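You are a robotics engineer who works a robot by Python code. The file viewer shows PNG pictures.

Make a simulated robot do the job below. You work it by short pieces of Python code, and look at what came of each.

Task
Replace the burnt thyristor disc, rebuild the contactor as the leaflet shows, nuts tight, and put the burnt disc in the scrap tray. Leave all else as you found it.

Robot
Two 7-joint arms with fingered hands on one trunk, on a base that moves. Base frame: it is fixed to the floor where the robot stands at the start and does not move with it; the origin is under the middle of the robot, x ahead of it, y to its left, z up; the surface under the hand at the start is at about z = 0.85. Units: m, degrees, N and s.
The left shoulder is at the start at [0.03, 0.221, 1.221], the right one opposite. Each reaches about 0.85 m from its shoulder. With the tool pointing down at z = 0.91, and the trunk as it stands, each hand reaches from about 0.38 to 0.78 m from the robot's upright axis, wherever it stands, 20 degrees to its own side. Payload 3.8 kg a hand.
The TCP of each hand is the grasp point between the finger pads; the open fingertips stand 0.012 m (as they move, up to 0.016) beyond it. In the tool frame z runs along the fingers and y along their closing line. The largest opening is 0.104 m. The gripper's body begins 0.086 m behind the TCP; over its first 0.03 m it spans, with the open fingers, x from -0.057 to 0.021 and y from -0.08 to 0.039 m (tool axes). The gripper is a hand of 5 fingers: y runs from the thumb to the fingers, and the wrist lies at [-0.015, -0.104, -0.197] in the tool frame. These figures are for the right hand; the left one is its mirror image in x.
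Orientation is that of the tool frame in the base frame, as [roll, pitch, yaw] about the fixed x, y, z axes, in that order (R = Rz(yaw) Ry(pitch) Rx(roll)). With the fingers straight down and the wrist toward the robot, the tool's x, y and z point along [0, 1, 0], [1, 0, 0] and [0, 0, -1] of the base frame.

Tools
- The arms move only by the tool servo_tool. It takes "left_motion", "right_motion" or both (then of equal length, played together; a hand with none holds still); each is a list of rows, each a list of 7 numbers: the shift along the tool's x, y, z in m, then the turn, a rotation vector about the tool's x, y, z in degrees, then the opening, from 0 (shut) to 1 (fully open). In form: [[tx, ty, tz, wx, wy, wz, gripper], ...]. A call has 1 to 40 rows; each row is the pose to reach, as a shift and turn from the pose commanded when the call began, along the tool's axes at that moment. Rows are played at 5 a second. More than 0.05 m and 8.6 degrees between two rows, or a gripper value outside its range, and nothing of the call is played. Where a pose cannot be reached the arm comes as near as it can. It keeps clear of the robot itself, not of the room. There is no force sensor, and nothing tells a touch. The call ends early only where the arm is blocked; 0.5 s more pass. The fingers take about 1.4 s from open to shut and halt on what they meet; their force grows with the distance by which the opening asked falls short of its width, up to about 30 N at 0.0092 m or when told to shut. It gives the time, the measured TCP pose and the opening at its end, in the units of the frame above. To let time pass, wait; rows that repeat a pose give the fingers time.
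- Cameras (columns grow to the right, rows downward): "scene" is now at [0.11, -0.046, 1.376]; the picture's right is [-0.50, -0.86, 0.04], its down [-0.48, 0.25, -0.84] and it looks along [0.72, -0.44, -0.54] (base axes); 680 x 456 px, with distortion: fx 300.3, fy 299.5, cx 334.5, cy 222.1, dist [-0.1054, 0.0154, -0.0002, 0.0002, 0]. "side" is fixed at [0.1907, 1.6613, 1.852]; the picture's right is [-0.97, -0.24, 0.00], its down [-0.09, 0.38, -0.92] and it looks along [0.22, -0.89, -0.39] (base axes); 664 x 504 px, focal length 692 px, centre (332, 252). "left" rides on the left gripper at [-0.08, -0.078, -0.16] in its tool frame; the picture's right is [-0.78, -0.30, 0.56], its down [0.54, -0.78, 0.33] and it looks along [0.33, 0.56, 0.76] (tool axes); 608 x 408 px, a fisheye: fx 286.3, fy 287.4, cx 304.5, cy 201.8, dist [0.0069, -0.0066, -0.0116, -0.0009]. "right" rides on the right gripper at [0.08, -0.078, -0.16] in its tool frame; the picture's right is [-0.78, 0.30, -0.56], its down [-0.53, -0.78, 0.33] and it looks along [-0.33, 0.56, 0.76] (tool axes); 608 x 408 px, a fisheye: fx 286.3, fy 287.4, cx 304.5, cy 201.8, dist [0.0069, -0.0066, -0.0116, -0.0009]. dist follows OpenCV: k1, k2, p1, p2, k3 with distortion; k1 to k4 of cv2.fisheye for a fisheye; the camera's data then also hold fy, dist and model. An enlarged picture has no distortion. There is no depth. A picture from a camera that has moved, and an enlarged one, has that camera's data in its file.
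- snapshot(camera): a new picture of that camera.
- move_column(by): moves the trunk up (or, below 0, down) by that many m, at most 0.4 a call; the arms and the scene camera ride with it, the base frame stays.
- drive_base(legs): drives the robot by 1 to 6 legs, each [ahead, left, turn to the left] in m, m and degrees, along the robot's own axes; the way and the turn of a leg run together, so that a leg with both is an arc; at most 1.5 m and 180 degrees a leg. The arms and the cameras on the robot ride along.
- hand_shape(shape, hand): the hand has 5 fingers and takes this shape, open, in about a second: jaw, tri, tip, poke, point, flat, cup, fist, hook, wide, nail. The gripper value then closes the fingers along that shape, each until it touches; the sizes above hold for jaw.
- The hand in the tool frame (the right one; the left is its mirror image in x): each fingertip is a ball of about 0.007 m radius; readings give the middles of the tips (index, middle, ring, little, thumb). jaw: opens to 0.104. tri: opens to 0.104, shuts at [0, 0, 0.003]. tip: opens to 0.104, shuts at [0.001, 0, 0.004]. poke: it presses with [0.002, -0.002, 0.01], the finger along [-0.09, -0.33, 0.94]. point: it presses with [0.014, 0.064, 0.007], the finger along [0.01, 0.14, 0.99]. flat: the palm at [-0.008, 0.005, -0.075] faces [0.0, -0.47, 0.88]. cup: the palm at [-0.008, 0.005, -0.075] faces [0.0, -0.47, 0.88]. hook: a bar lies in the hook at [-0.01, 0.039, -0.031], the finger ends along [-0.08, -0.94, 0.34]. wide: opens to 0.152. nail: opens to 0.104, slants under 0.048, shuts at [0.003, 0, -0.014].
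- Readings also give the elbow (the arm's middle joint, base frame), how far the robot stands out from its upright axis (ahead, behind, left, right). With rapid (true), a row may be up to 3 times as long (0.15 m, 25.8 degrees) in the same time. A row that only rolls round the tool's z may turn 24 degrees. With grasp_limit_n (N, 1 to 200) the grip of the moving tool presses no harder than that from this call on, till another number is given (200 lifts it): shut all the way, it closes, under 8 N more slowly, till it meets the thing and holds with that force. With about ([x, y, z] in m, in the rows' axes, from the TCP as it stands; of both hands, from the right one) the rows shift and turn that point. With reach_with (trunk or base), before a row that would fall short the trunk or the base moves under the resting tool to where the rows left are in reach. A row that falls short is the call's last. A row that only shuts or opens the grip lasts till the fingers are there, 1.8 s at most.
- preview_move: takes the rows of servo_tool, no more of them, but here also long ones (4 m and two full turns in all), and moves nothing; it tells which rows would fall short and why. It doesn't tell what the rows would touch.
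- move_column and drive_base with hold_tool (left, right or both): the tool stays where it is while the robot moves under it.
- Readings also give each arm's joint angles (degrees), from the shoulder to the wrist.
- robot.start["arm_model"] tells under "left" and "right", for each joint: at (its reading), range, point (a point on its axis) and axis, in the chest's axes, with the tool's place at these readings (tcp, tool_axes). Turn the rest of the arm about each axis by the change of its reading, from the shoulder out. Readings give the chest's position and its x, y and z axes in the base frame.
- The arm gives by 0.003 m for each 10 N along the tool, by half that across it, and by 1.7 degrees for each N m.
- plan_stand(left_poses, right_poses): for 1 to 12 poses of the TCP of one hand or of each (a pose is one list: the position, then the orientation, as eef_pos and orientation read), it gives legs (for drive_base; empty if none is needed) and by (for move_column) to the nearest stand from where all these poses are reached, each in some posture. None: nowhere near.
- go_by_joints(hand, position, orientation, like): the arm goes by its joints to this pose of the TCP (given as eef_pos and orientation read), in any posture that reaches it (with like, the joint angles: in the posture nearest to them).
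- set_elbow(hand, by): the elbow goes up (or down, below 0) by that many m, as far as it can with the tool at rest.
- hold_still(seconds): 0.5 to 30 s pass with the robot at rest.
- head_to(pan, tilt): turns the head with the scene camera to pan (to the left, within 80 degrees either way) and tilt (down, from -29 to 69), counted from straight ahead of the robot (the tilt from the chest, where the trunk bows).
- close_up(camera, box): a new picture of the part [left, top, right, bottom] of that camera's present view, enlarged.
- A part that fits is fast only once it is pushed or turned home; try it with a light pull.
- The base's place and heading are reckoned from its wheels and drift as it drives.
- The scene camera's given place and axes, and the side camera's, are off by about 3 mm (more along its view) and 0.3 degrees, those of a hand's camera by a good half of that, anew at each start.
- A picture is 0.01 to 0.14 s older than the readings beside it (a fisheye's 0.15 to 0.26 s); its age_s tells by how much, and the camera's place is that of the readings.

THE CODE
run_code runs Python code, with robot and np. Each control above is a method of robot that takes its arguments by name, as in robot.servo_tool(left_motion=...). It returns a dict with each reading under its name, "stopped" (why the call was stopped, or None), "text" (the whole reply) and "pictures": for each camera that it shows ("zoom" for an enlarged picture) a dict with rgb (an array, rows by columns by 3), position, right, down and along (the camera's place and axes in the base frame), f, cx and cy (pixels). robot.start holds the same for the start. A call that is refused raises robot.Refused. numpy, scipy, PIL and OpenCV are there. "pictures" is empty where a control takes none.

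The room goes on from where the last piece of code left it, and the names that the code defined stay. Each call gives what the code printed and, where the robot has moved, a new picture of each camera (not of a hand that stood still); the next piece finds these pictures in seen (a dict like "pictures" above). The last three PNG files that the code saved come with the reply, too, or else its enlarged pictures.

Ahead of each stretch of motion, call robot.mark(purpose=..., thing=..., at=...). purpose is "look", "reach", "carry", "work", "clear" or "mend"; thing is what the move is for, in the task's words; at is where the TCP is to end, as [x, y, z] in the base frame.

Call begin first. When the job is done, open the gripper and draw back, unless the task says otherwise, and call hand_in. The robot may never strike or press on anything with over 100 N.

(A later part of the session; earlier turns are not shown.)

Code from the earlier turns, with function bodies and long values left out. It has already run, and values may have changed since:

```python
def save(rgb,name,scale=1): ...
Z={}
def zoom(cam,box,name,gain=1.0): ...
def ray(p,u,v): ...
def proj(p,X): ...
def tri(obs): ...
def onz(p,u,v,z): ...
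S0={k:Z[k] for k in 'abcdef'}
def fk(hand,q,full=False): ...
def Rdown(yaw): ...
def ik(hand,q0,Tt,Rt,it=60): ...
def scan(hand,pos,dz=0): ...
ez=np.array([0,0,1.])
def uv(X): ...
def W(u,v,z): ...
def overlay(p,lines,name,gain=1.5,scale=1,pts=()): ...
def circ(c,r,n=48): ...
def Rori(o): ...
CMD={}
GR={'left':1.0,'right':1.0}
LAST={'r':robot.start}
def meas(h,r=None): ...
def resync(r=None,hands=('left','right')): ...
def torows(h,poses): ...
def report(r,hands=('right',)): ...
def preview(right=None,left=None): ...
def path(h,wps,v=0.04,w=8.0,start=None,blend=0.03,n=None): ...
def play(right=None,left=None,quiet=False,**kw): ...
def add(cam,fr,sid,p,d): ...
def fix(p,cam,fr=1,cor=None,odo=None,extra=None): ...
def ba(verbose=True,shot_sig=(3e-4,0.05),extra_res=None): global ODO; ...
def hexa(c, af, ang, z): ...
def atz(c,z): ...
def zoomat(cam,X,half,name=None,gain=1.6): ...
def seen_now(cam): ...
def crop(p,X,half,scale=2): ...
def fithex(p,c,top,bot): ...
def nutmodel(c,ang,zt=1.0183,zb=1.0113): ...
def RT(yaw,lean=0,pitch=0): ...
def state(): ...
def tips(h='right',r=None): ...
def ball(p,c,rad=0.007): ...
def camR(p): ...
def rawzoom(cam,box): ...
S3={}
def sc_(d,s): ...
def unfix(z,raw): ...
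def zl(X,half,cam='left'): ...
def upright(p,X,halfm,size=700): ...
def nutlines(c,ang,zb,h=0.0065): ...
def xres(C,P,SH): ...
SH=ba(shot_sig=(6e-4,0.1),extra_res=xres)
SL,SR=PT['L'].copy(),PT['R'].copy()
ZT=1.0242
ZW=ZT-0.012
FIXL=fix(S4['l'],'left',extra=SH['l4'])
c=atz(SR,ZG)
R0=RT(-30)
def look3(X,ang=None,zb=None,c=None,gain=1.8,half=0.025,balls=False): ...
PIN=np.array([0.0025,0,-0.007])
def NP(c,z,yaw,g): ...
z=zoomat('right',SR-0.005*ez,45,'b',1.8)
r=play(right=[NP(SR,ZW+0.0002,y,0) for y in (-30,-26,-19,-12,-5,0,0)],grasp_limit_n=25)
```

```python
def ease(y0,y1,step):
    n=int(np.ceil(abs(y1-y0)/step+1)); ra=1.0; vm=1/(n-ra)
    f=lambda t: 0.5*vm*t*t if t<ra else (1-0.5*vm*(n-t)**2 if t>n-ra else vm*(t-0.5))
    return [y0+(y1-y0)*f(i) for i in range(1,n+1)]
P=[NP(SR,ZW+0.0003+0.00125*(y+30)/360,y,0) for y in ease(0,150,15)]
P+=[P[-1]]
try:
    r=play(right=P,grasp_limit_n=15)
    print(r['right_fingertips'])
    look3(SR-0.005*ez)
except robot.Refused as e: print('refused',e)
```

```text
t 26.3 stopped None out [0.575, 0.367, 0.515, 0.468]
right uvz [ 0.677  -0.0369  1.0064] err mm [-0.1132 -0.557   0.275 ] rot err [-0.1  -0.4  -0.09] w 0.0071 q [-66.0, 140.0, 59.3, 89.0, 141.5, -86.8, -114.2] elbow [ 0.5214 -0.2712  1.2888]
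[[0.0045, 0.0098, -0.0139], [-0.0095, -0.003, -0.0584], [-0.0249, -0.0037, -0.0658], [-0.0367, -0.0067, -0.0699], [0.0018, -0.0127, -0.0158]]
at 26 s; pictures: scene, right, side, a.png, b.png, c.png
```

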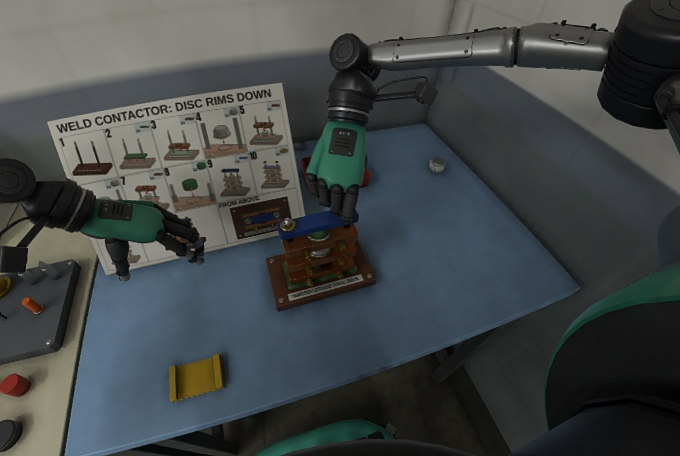

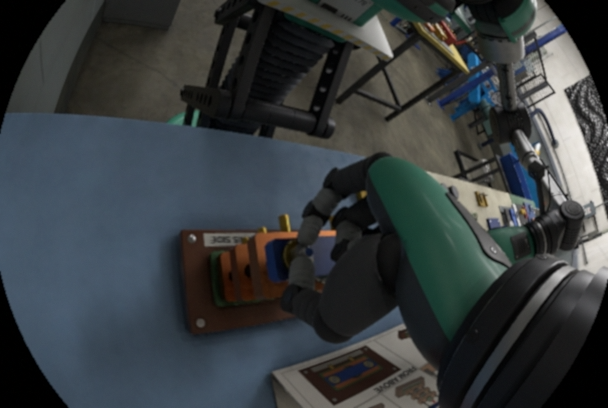

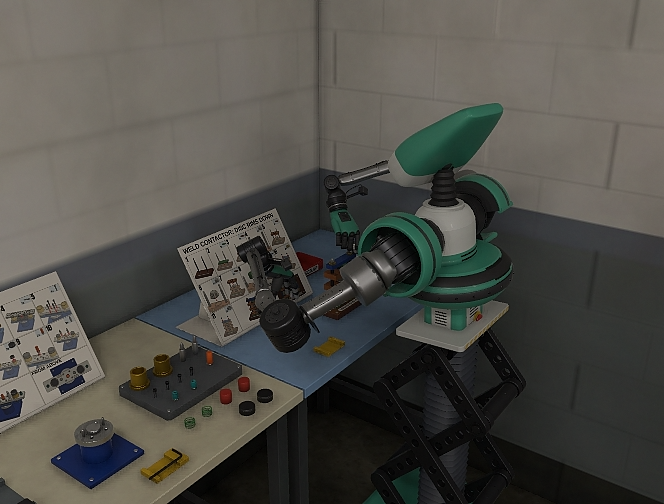

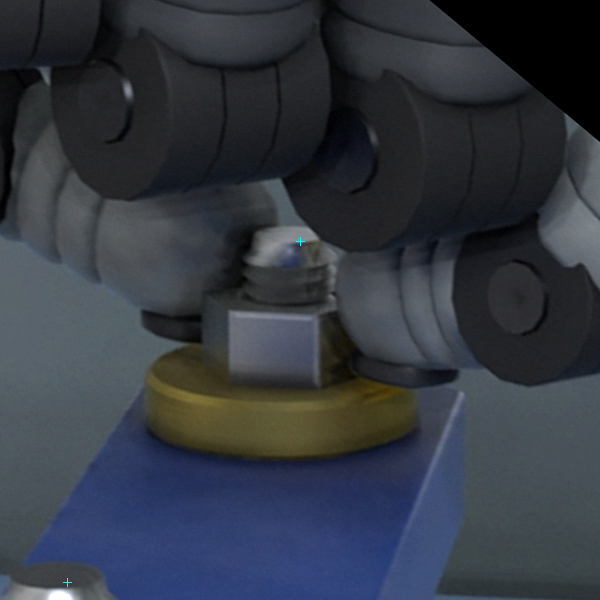

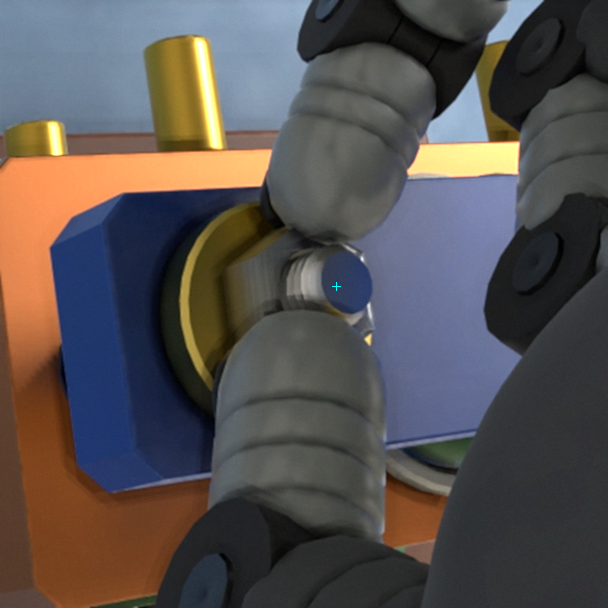

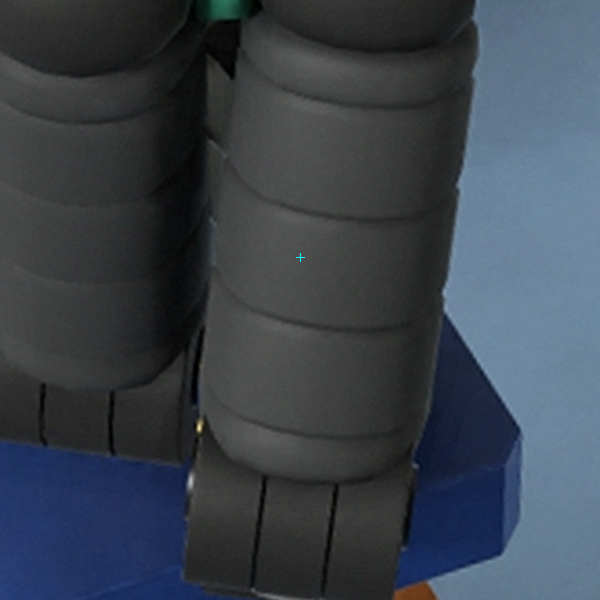

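```python
TURN=180.0
def zn(t): return ZW+0.00125*t/360
for y0,y1 in ((-90,210),(-90,150)):
    P=[NP(SR,zn(180)+0.0006,y,0.2) for y in np.arange(130,y0-1,-20)]+[NP(SR,zn(180)+0.0006,y,0) for y in np.arange(y0+20,y1+1,20)]
    print(y0,y1,len(P),robot.preview_move(right_motion=torows('right',P))['text'].split('\n')[0])
```

```text
-90 210 27 right hand would fall short: row 12, 26, 27 (row 12: joint 1, 2 at its end (1 is at the shoulder); short by 0.003 m and 6.0 degrees; another posture of the arm reaches the last pose; with reach_with the robot looks for a place from which the rows are in reach)
-90 150 24 right hand would fall short: row 12 (row 12: joint 1, 2 at its end (1 is at the shoulder); short by 0.003 m and 6.0 degrees; another posture of the arm reaches the last pose; with reach_with the robot looks for a place from which the rows are in reach)
at 26 s; pictures: scene, side
```

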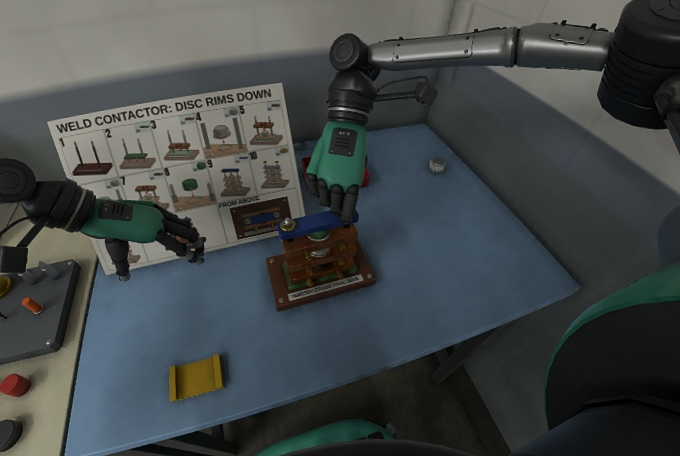

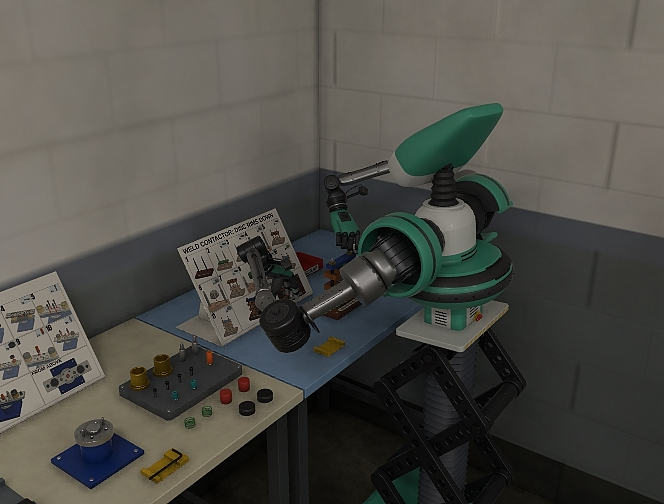

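```python
def pv(P,h='right'):
    return robot.preview_move(**{h+'_motion':torows(h,P)})['text'].split('\n')[0]
for y0,y1 in ((-70,170),(-60,180),(-80,160)):
    P=[NP(SR,zn(180)+0.0006,y1,0)]+[NP(SR,zn(180)+0.0006,y,0.2) for y in np.arange(y1-20,y0-1,-20)]+[NP(SR,zn(180)+0.0006,y,0) for y in np.arange(y0+20,y1+1,20)]+[NP(SR,zn(180)+0.0006,y,0.2) for y in np.arange(y1-20,y0+39,-20)]
    print(y0,y1,len(P),pv(P))
```

```text
-70 170 35 every row is in reach
-60 180 35 right hand would fall short: row 1, 25 (row 1: joint 1, 2 at its end (1 is at the shoulder); short by 0.001 m and 7.0 degrees; another posture of the arm reaches the last pose; with reach_with the robot looks for a place from which the rows are in reach)
-80 160 35 every row is in reach
at 26 s; pictures: scene, side
```

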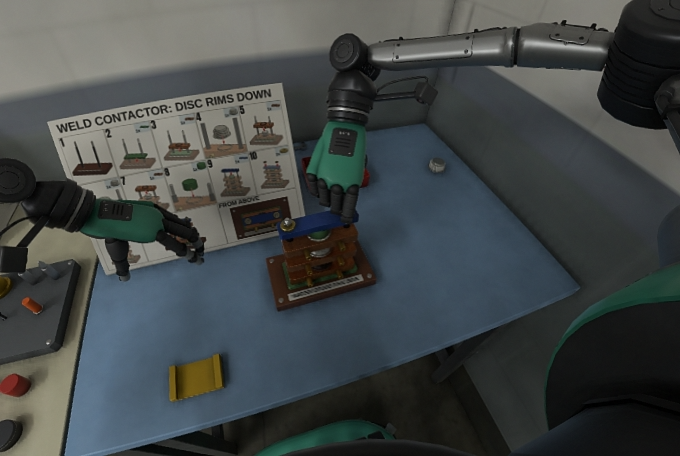

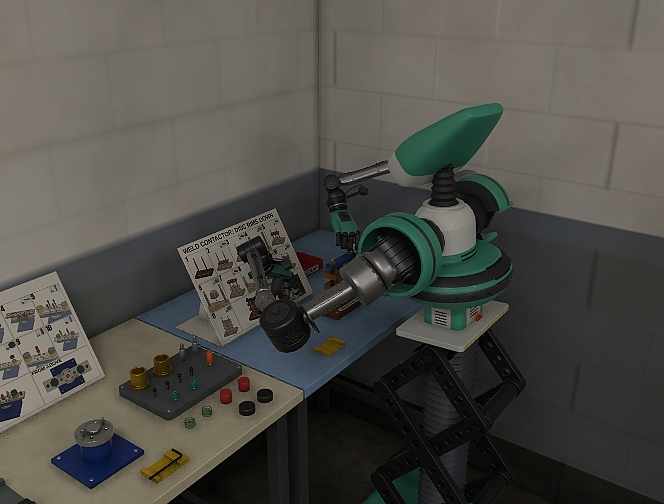

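```python
GO=0.215; UP=0.0005
def back(c,z,y0,y1,step=20):   # open, swing from y0 to y1, shut
    return [NP(c,z,y0,GO)]+[NP(c,z,y,GO) for y in ease(y0,y1,step)]+[NP(c,z,y1,0)]
def turn(c,z0,y0,y1,step=20):
    return [NP(c,z0+0.00125*(y-y0)/360,y,0) for y in ease(y0,y1,step)]
P=turn(SR,zn(180)+UP,150,165,15); TURN=195
P+=[P[-1]]+back(SR,zn(TURN)+UP,165,-75)
r=play(right=P,grasp_limit_n=10); print(r['right_fingertips'])
look3(SR-0.005*ez)
```

```text
t 32.7 stopped None out [0.501, 0.367, 0.515, 0.428]
right uvz [ 0.6733 -0.0384  1.006 ] err mm [-0.1279  0.6865 -0.3771] rot err [ 0.3  -0.1  -0.09] w 0.0092 q [-63.8, 146.4, 64.5, 116.8, 84.6, -103.6, 152.7] elbow [ 0.5335 -0.2407  1.3067]
[[0.0036, 0.0108, -0.0131], [-0.0096, -0.0042, -0.0504], [-0.025, -0.0073, -0.0583], [-0.0359, -0.0079, -0.0639], [0.0032, -0.0139, -0.0162]]
at 33 s; pictures: scene, right, side, a.png, b.png, c.png
```

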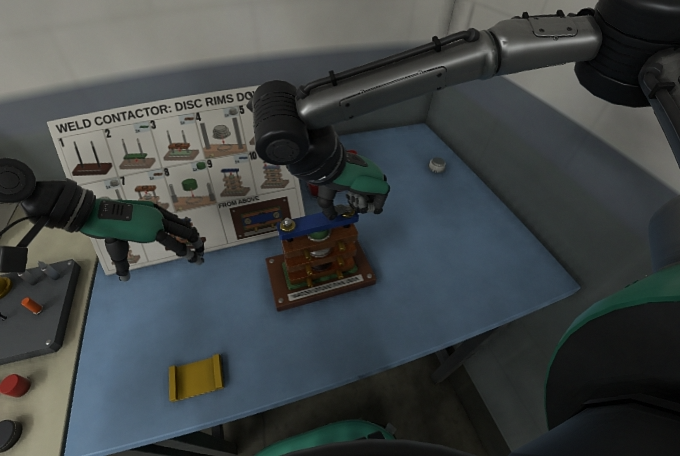

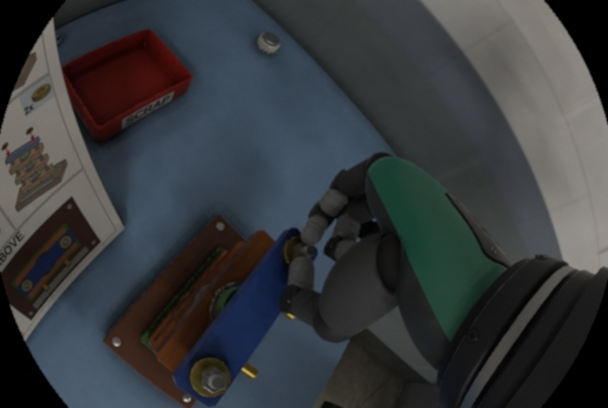

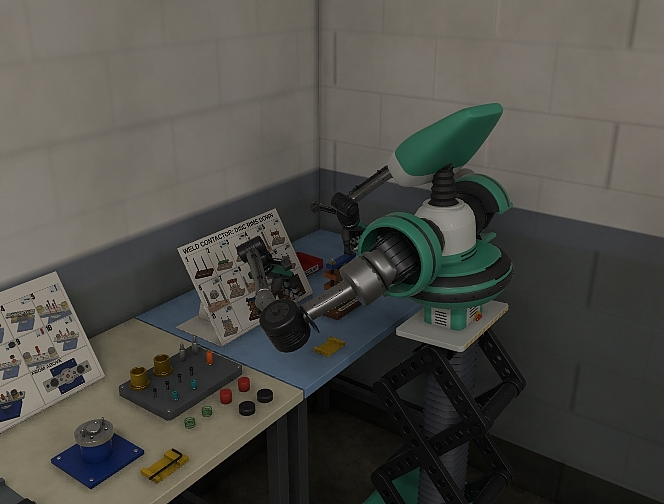

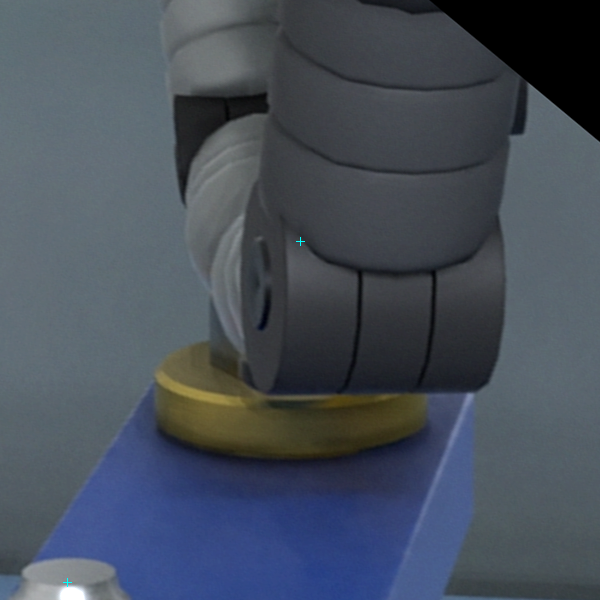

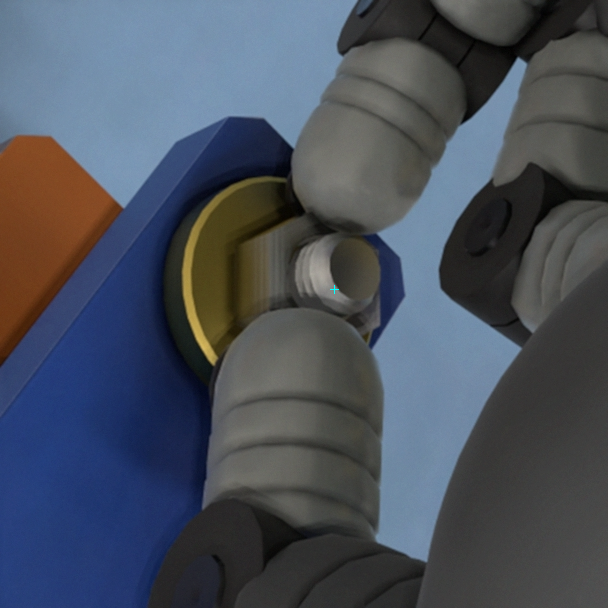

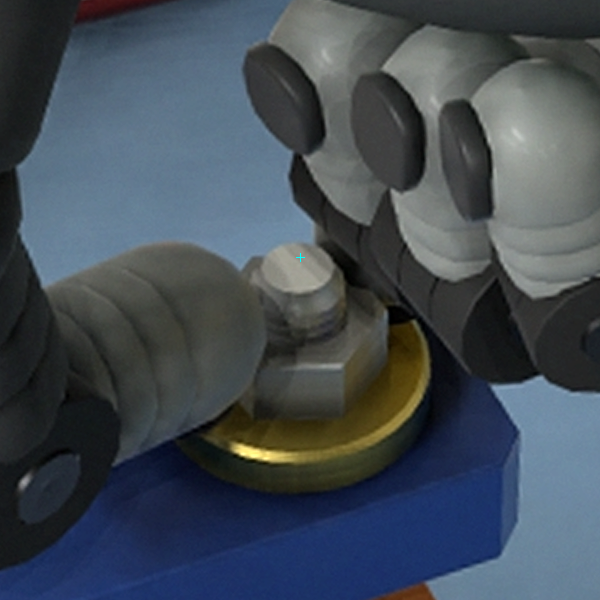

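```python
def brief(r): 
    t=np.array(r['right_fingertips']); p,R=meas('right',r)
    print('t',r['time_s'],'turn',TURN,'w',r['right_gripper_width'],'tips',t[0]*1000,t[4]*1000,'err',((uv(p)-uv(CMD['right'][0]))*1000).round(1),'q',r['right_joint angles'])
r=play(right=turn(SR,zn(TURN)+UP,-75,165),quiet=True); TURN+=240; brief(r)
def cycle(c,y0=-75,y1=165,sg=1):
    global TURN
    z=zn(TURN)+UP
    a,b=(y0,y1) if sg>0 else (y1,y0)
    r=play(right=back(c,z,b,a)+turn(c,z,a,b),quiet=True); TURN+=sg*(y1-y0); brief(r)
    if not 0.006<r['right_gripper_width']<0.016: raise RuntimeError('grip')
    return r
for i in range(3): cycle(SR)
look3(SR-0.005*ez)
```

```text
t 35.8 turn 435 w 0.0083 tips [  3.6  10.8 -13.1] [  3.2 -13.9 -16.2] err [-0.2  0.5  0.4] q [-66.4, 144.4, 60.2, 86.5, 138.8, -93.9, -124.4]
t 44.5 turn 675 w 0.0076 tips [  3.6  10.8 -13.1] [  3.2 -13.9 -16.2] err [-0.9 -0.   0.1] q [-66.5, 144.5, 60.3, 86.5, 138.9, -94.1, -124.6]
t 52.9 turn 915 w 0.0077 tips [  4.3   9.7 -13.4] [  3.1 -12.8 -15.4] err [-0.6  1.5  0.4] q [-67.4, 144.5, 60.8, 86.2, 138.3, -94.0, -124.6]
t 61.7 turn 1155 w 0.0087 tips [  4.3  10.5 -14.3] [  2.5 -12.6 -16.5] err [-0.1  1.1 -0.2] q [-66.1, 144.4, 60.3, 86.6, 139.0, -94.3, -124.8]
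at 62 s; pictures: scene, right, side, a.png, b.png, c.png
```

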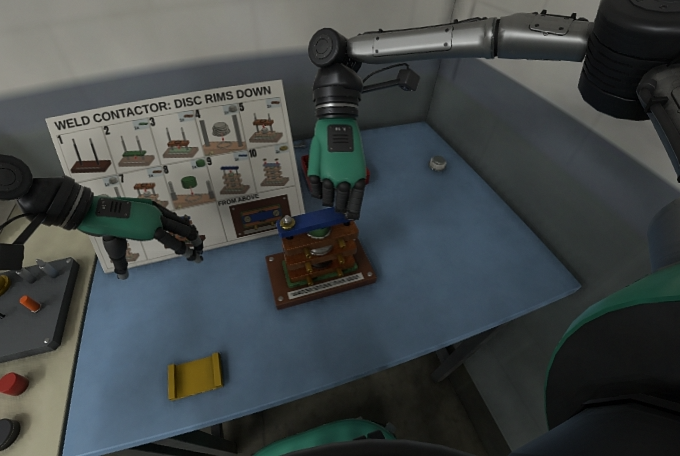

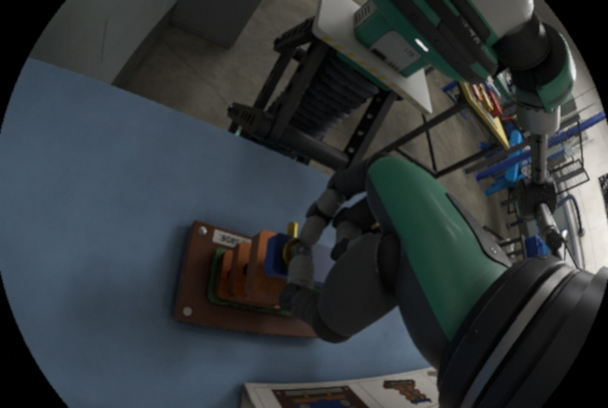

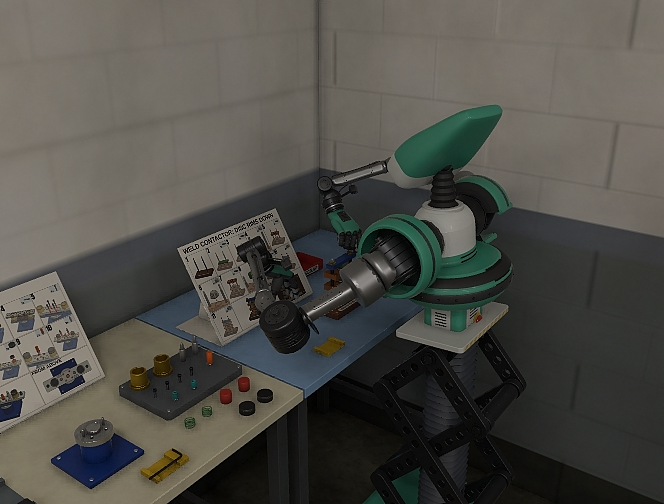

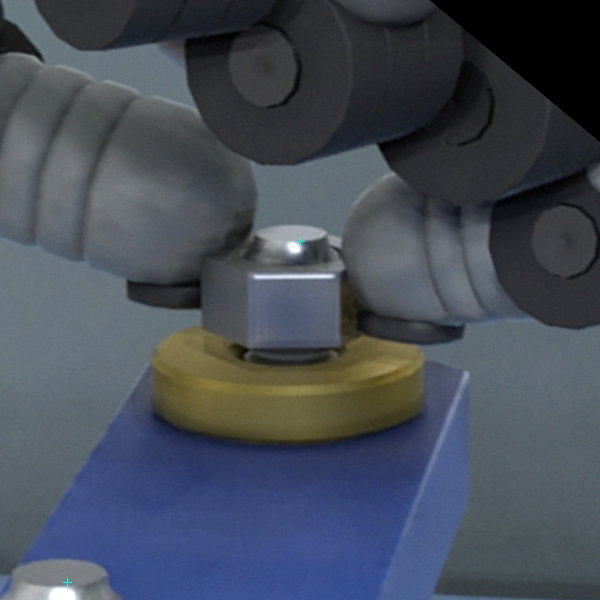

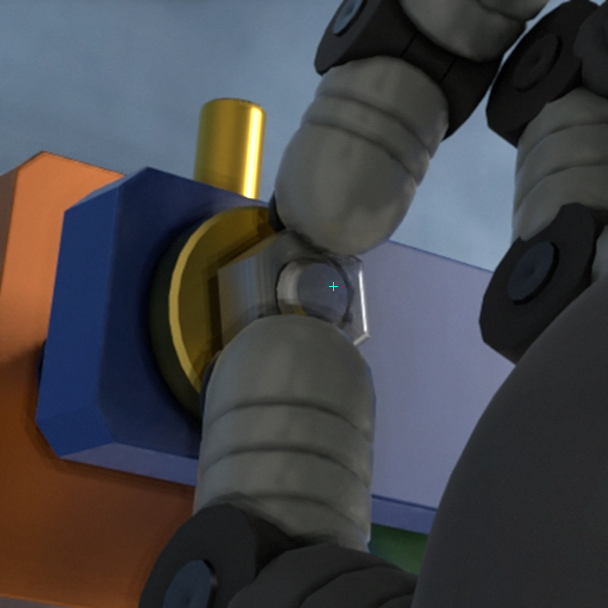

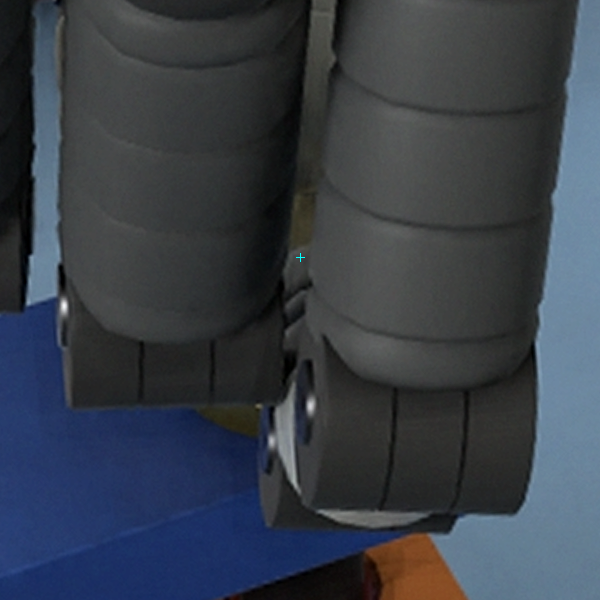

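```python
z=upright(zl(SL-0.015*ez,45),SL-0.015*ez,0.03,600); overlay(z,nutlines(SL,30,ZW),'a.png',1.8,pts=[SL])
z=zoomat('scene',(SL+SR)/2-0.03*ez,55,'b',1.8)
z=zoomat('side',(SL+SR)/2-0.01*ez,25,'c',2.2)
```

```text
at 62 s; pictures: a.png, b.png, c.png
```

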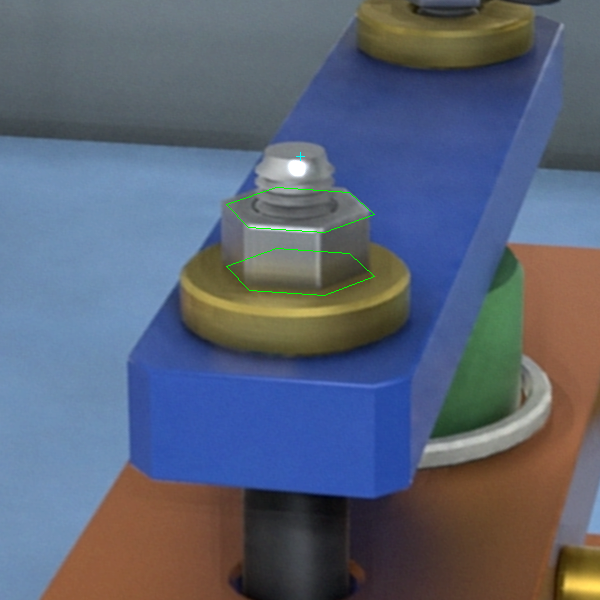

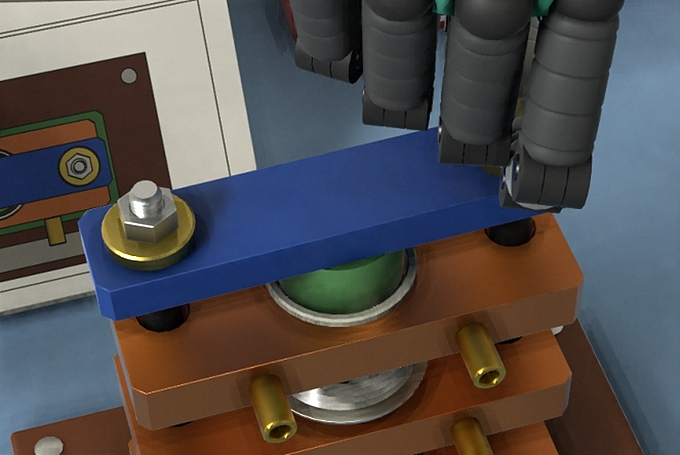

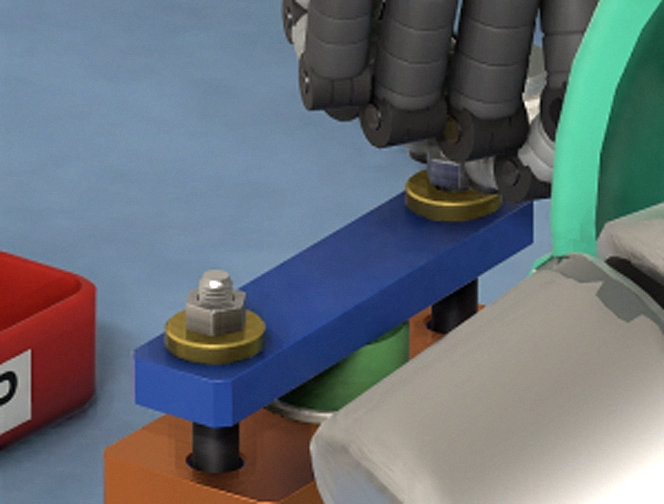

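```python
for i in range(5): cycle(SR)
look3(SR-0.001*ez)
```

```text
t 70.5 turn 1395 w 0.0081 tips [  5.   11.6 -13.1] [  2.6 -11.4 -16.5] err [0.1 0.6 0.5] q [-66.2, 144.4, 60.1, 86.6, 139.0, -93.8, -124.7]
t 78.7 turn 1635 w 0.0084 tips [  3.4  10.7 -12.2] [  2.6 -13.5 -15.2] err [-0.2 -0.7 -0.1] q [-66.8, 144.4, 60.7, 86.5, 138.4, -94.2, -124.3]
t 87.3 turn 1875 w 0.0089 tips [  4.   11.3 -13.5] [  2.6 -13.5 -15.2] err [ 1.   0.5 -0.7] q [-66.6, 144.2, 60.7, 86.7, 138.4, -94.0, -124.5]
t 95.7 turn 2115 w 0.0079 tips [  3.4  11.3 -14.1] [  2.6 -13.5 -15.2] err [ 0.1 -0.5  0.1] q [-66.2, 144.2, 60.4, 86.7, 139.0, -94.1, -124.6]
t 104.3 turn 2355 w 0.0074 tips [  3.8  10.4 -12.8] [  2.8 -13.8 -15.1] err [0.3 0.6 1.2] q [-66.4, 144.4, 60.9, 86.4, 138.9, -94.7, -124.5]
at 104 s; pictures: scene, right, side, a.png, b.png, c.png
```

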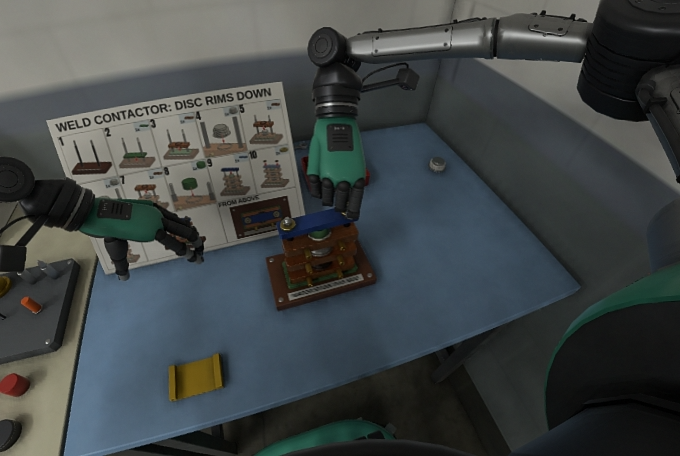

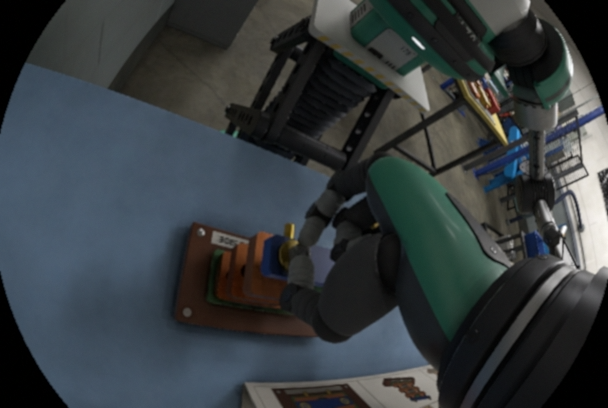

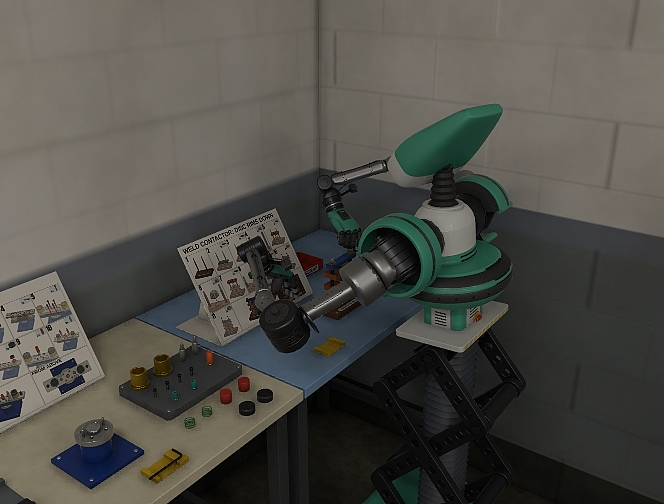

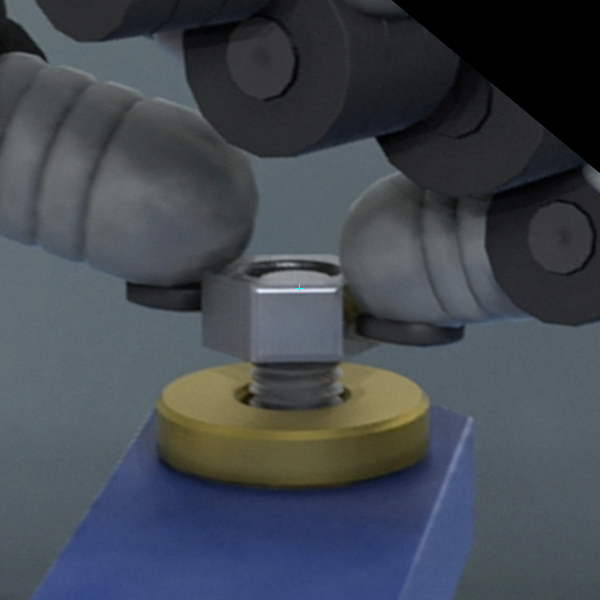

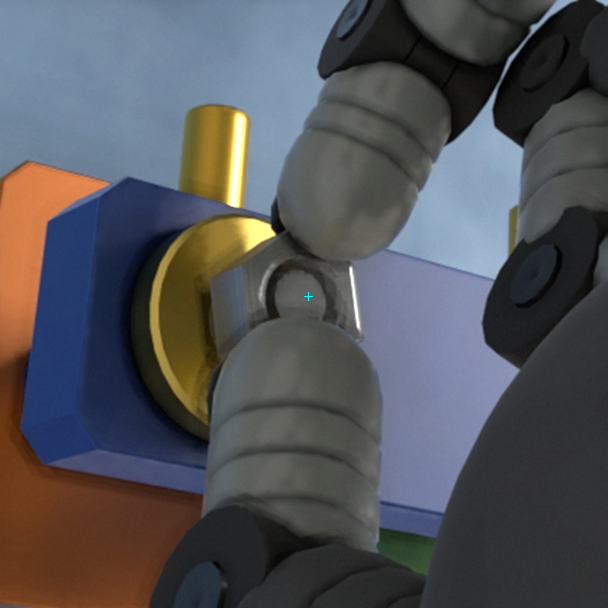

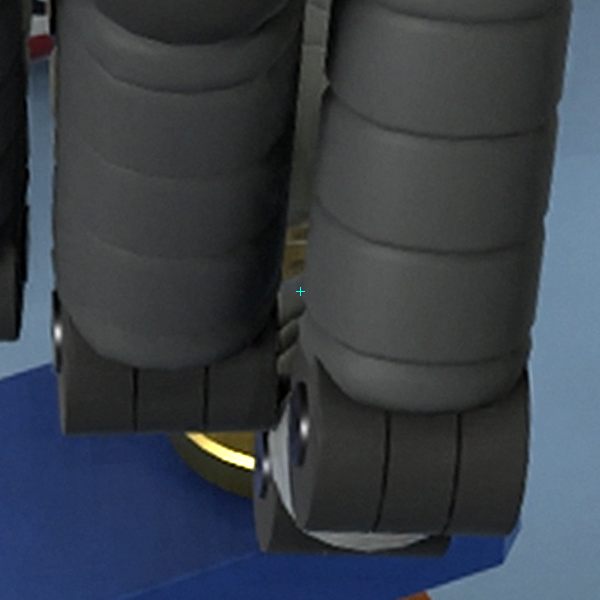

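```python
TURN=1900; GO=0.25
def lookL(X,name,half=0.02):
    z=upright(zl(X,half*1500),X,half,600); Z[name]=z; overlay(z,[],name+'.png',1.8); return z
z_=zn(TURN)+UP
r=play(right=[NP(SR,zn(2355)+UP,165,GO)]+[NP(SR,z_,y,GO) for y in ease(165,-75,20)],quiet=True); brief(r)
z=upright(zl(SR,22,'scene'),SR,0.02,600); overlay(z,[],'a.png',1.8,pts=[SR])
z=zoomat('right',SR,40,'b',1.8)
r=play(right=[NP(SR,z_,-75,0)]+turn(SR,z_,-75,165),quiet=True); TURN+=240; brief(r)
lookL(SR-0.001*ez,'c',0.025)
```

```text
t 108.9 turn 1900 w 0.0266 tips [  2.3  19.5 -14. ] [  2.5 -21.9 -15.8] err [ 0.3 -0.9 -1.6] q [-62.7, 146.6, 64.4, 116.9, 85.5, -103.8, 152.6]
t 113.2 turn 2140 w 0.0065 tips [  4.1   9.7 -12.9] [  4.3 -12.9 -15.8] err [0.4 0.1 0.4] q [-66.9, 144.1, 61.1, 86.5, 138.9, -94.3, -124.5]
at 113 s; pictures: scene, side, a.png, b.png, c.png
```

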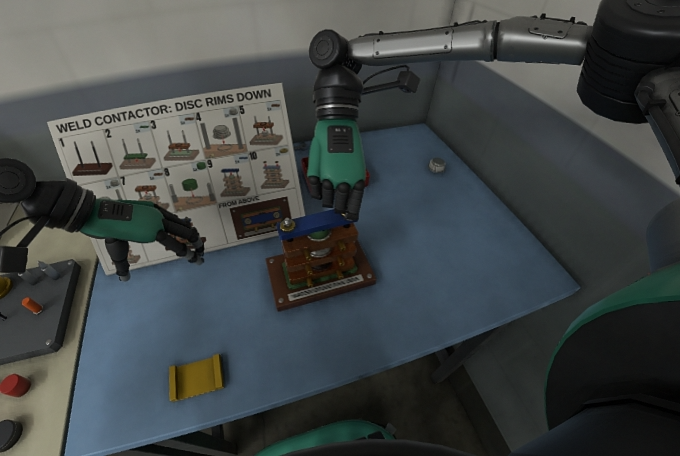

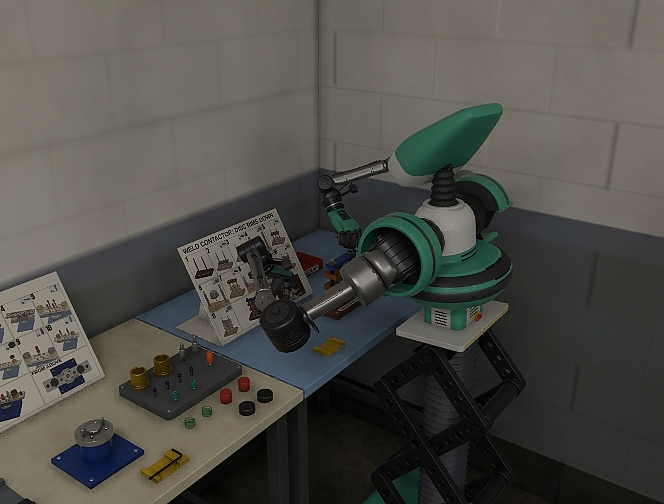

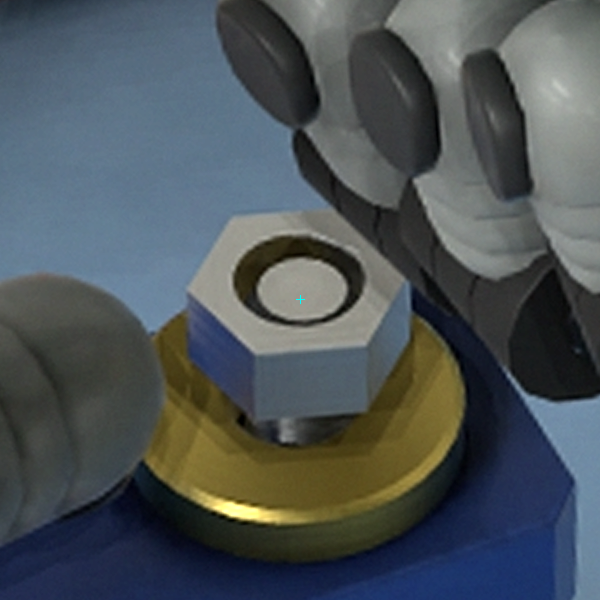

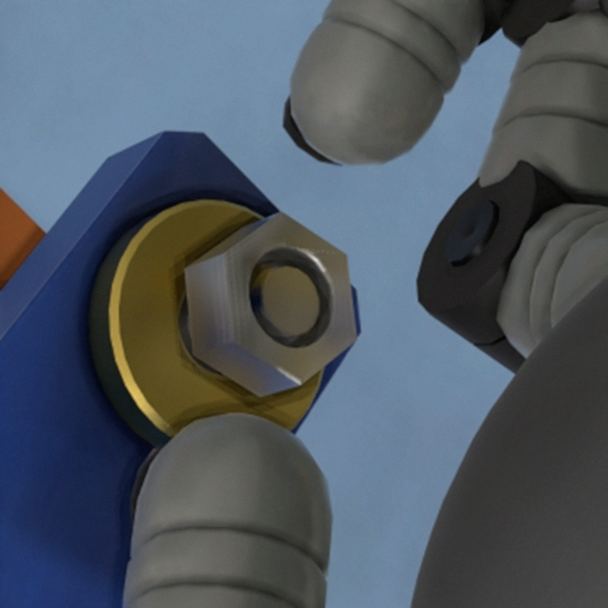

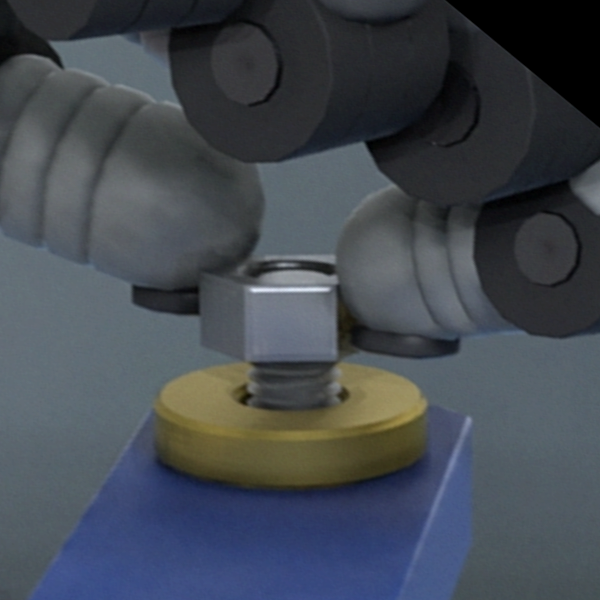

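```python
robot.mark(purpose='carry',thing='right nut',at=list(NP(SR,ZT+0.01,165,0)[0]))
z0=zn(2140)+UP
r=play(right=[NP(SR,z0+d,165,0) for d in (0.001,0.003,0.005,0.005)],quiet=True); brief(r)
lookL(SR-0.001*ez,'a',0.025); z=zoomat('right',SR,40,'b',1.8)
```

```text
t 114.0 turn 2140 w 0.0061 tips [  4.1   9.7 -12.9] [  4.3 -12.9 -15.8] err [-0.2 -0.5 -2. ] q [-66.6, 144.2, 61.2, 86.3, 139.0, -94.8, -124.2]
at 114 s; pictures: scene, right, side, a.png, b.png
```

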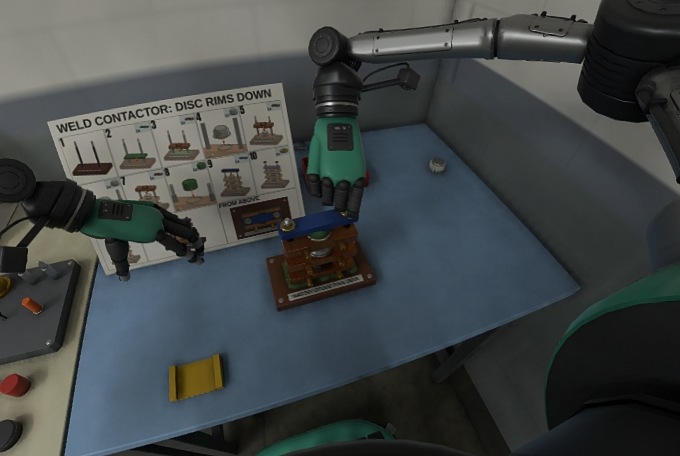

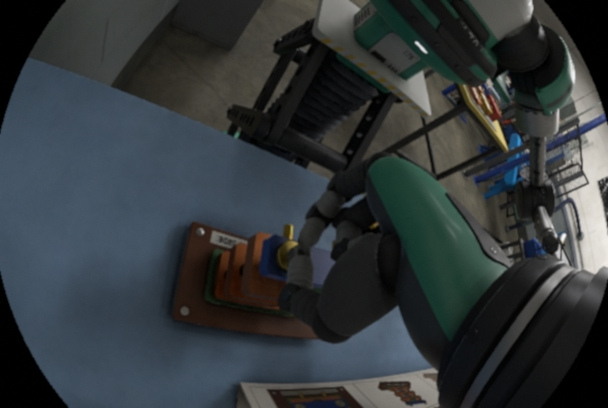

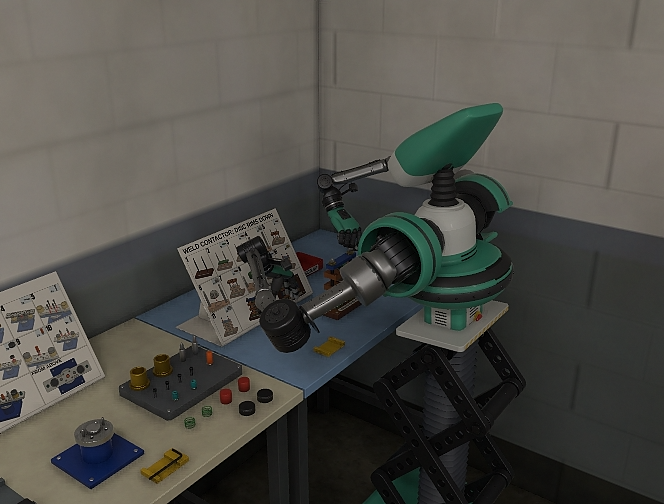

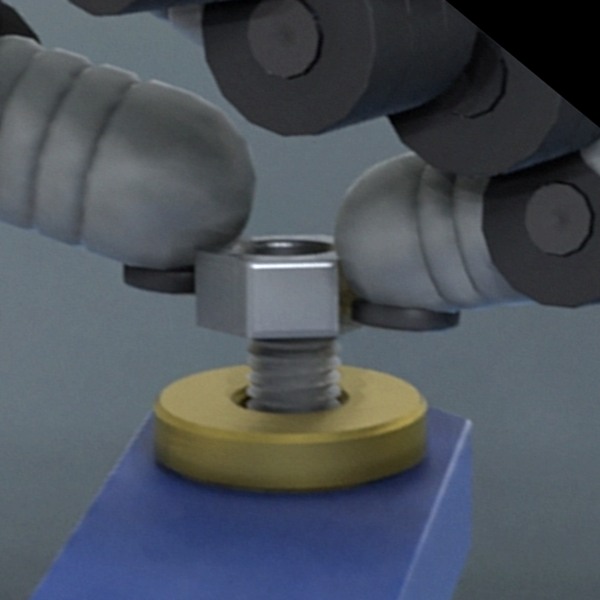

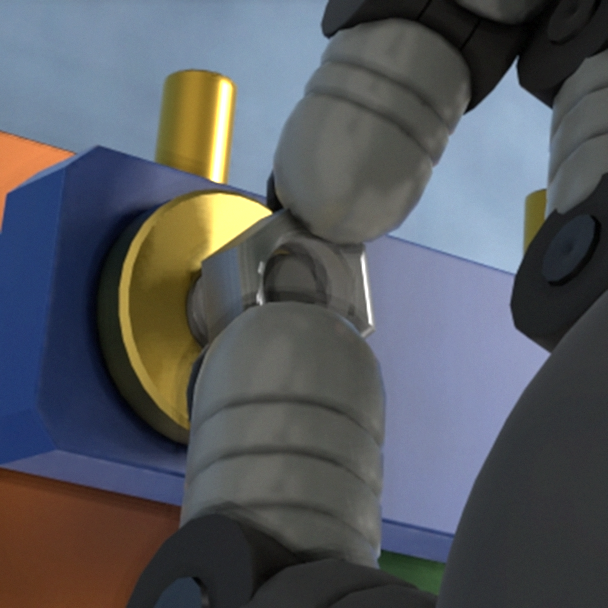

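```python
r=play(right=[NP(SR,z0+d,165,0) for d in (0.007,0.009,0.011,0.013,0.014,0.014)],quiet=True); brief(r)
lookL(SR+0.004*ez,'a',0.025); z=zoomat('right',SR+0.008*ez,40,'b',1.8)
```

```text
t 115.4 turn 2140 w 0.0069 tips [  2.6   9.7 -12.8] [  1.4 -13.5 -15. ] err [ 1.4  0.3 -0.8] q [-65.8, 144.3, 61.7, 86.2, 139.3, -95.8, -123.6]
at 115 s; pictures: scene, right, side, a.png, b.png
```

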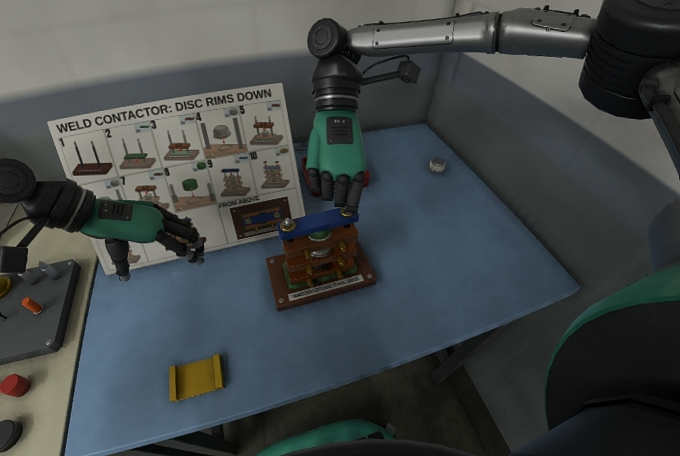

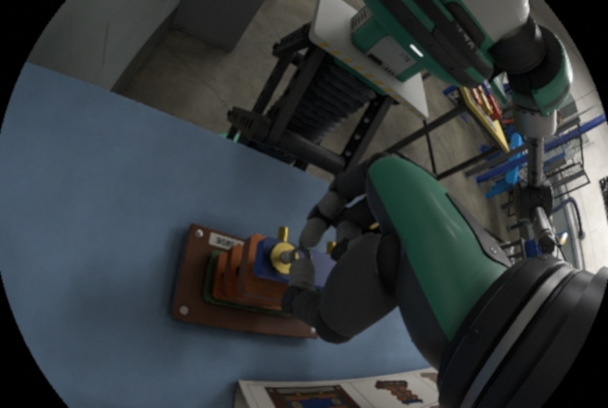

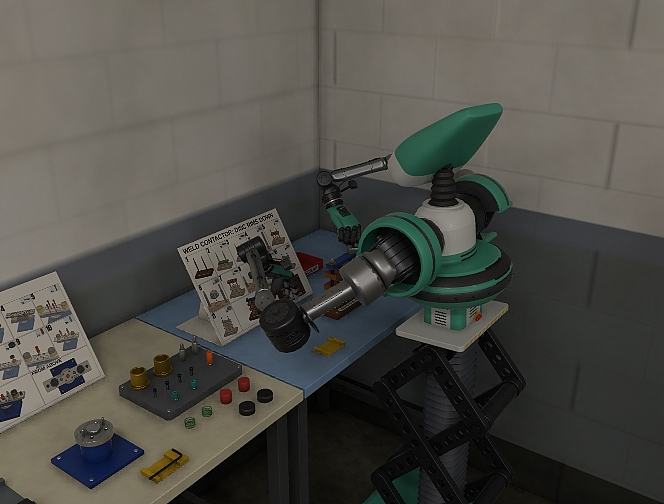

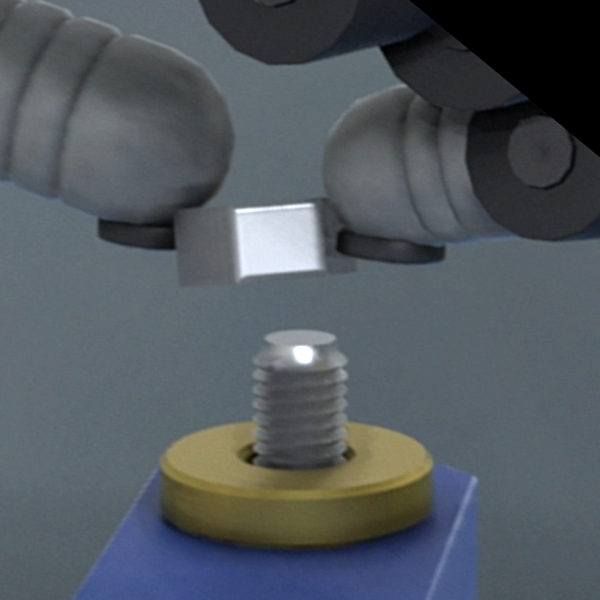

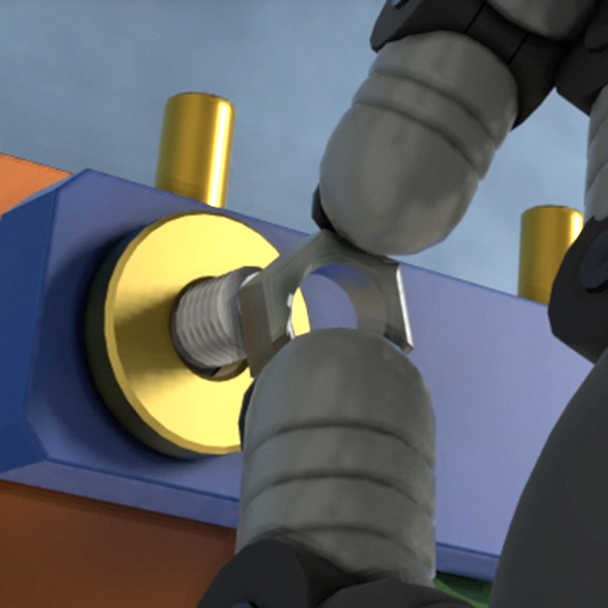

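```python
def onvert(p,u,v,c):
    o,d=ray(p,u,v); t=((c[:2]-o[:2])@d[:2])/(d[:2]@d[:2]); X=o+t*d; return X[2],np.linalg.norm(X[:2]-c[:2])
fl=dict(FIXL); 
print(onvert(fl,590/1.6,917/1.6,W(0.7283,0.1013,0)),onvert(fl,875/1.6,716/1.6,W(0.6241,0.1013,0)))
print(onvert(fix(S0['lb'],'side',0),310,482,W(0.6241,0.1013,0)),onvert(fix(S0['lb'],'side',0),310,453,W(0.6241,0.1013,0)))
fs=fix(S3['s'],'scene',extra=SH['s1']); print(onvert(fs,290/1.6,707/1.6,W(0.6241,0.1013,0)),onvert(fs,817/1.6,555/1.6,W(0.6241,-0.0826,0)))
PIN=np.array([0.0025,-0.0015,-0.007])
ZTAB=0.8545
NUTR=W(0.585,-0.19,0); NUTL=W(0.585,-0.26,0)
P=path('right',[NP(SR,ZT+0.03,160,0),NP(W(0.63,-0.15,0),1.03,90,0),NP(NUTR,0.92,30,0),NP(NUTR,ZTAB+0.02,30,0)],v=0.035,w=8)
print(len(P),pv(P))
```

```text
(np.float64(0.8509449454242279), np.float64(0.0018844481722241576)) (np.float64(0.8500681402249881), np.float64(0.0024992817752341697))
(np.float64(0.8500803421142373), np.float64(0.00013842864816808958)) (np.float64(0.8605390879607175), np.float64(0.00010822057980356446))
(np.float64(0.8474939513623493), np.float64(0.0028036694624203897)) (np.float64(0.8508466136192296), np.float64(0.004327802724503879))
20 every row is in reach
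at 115 s; pictures: scene, side
```

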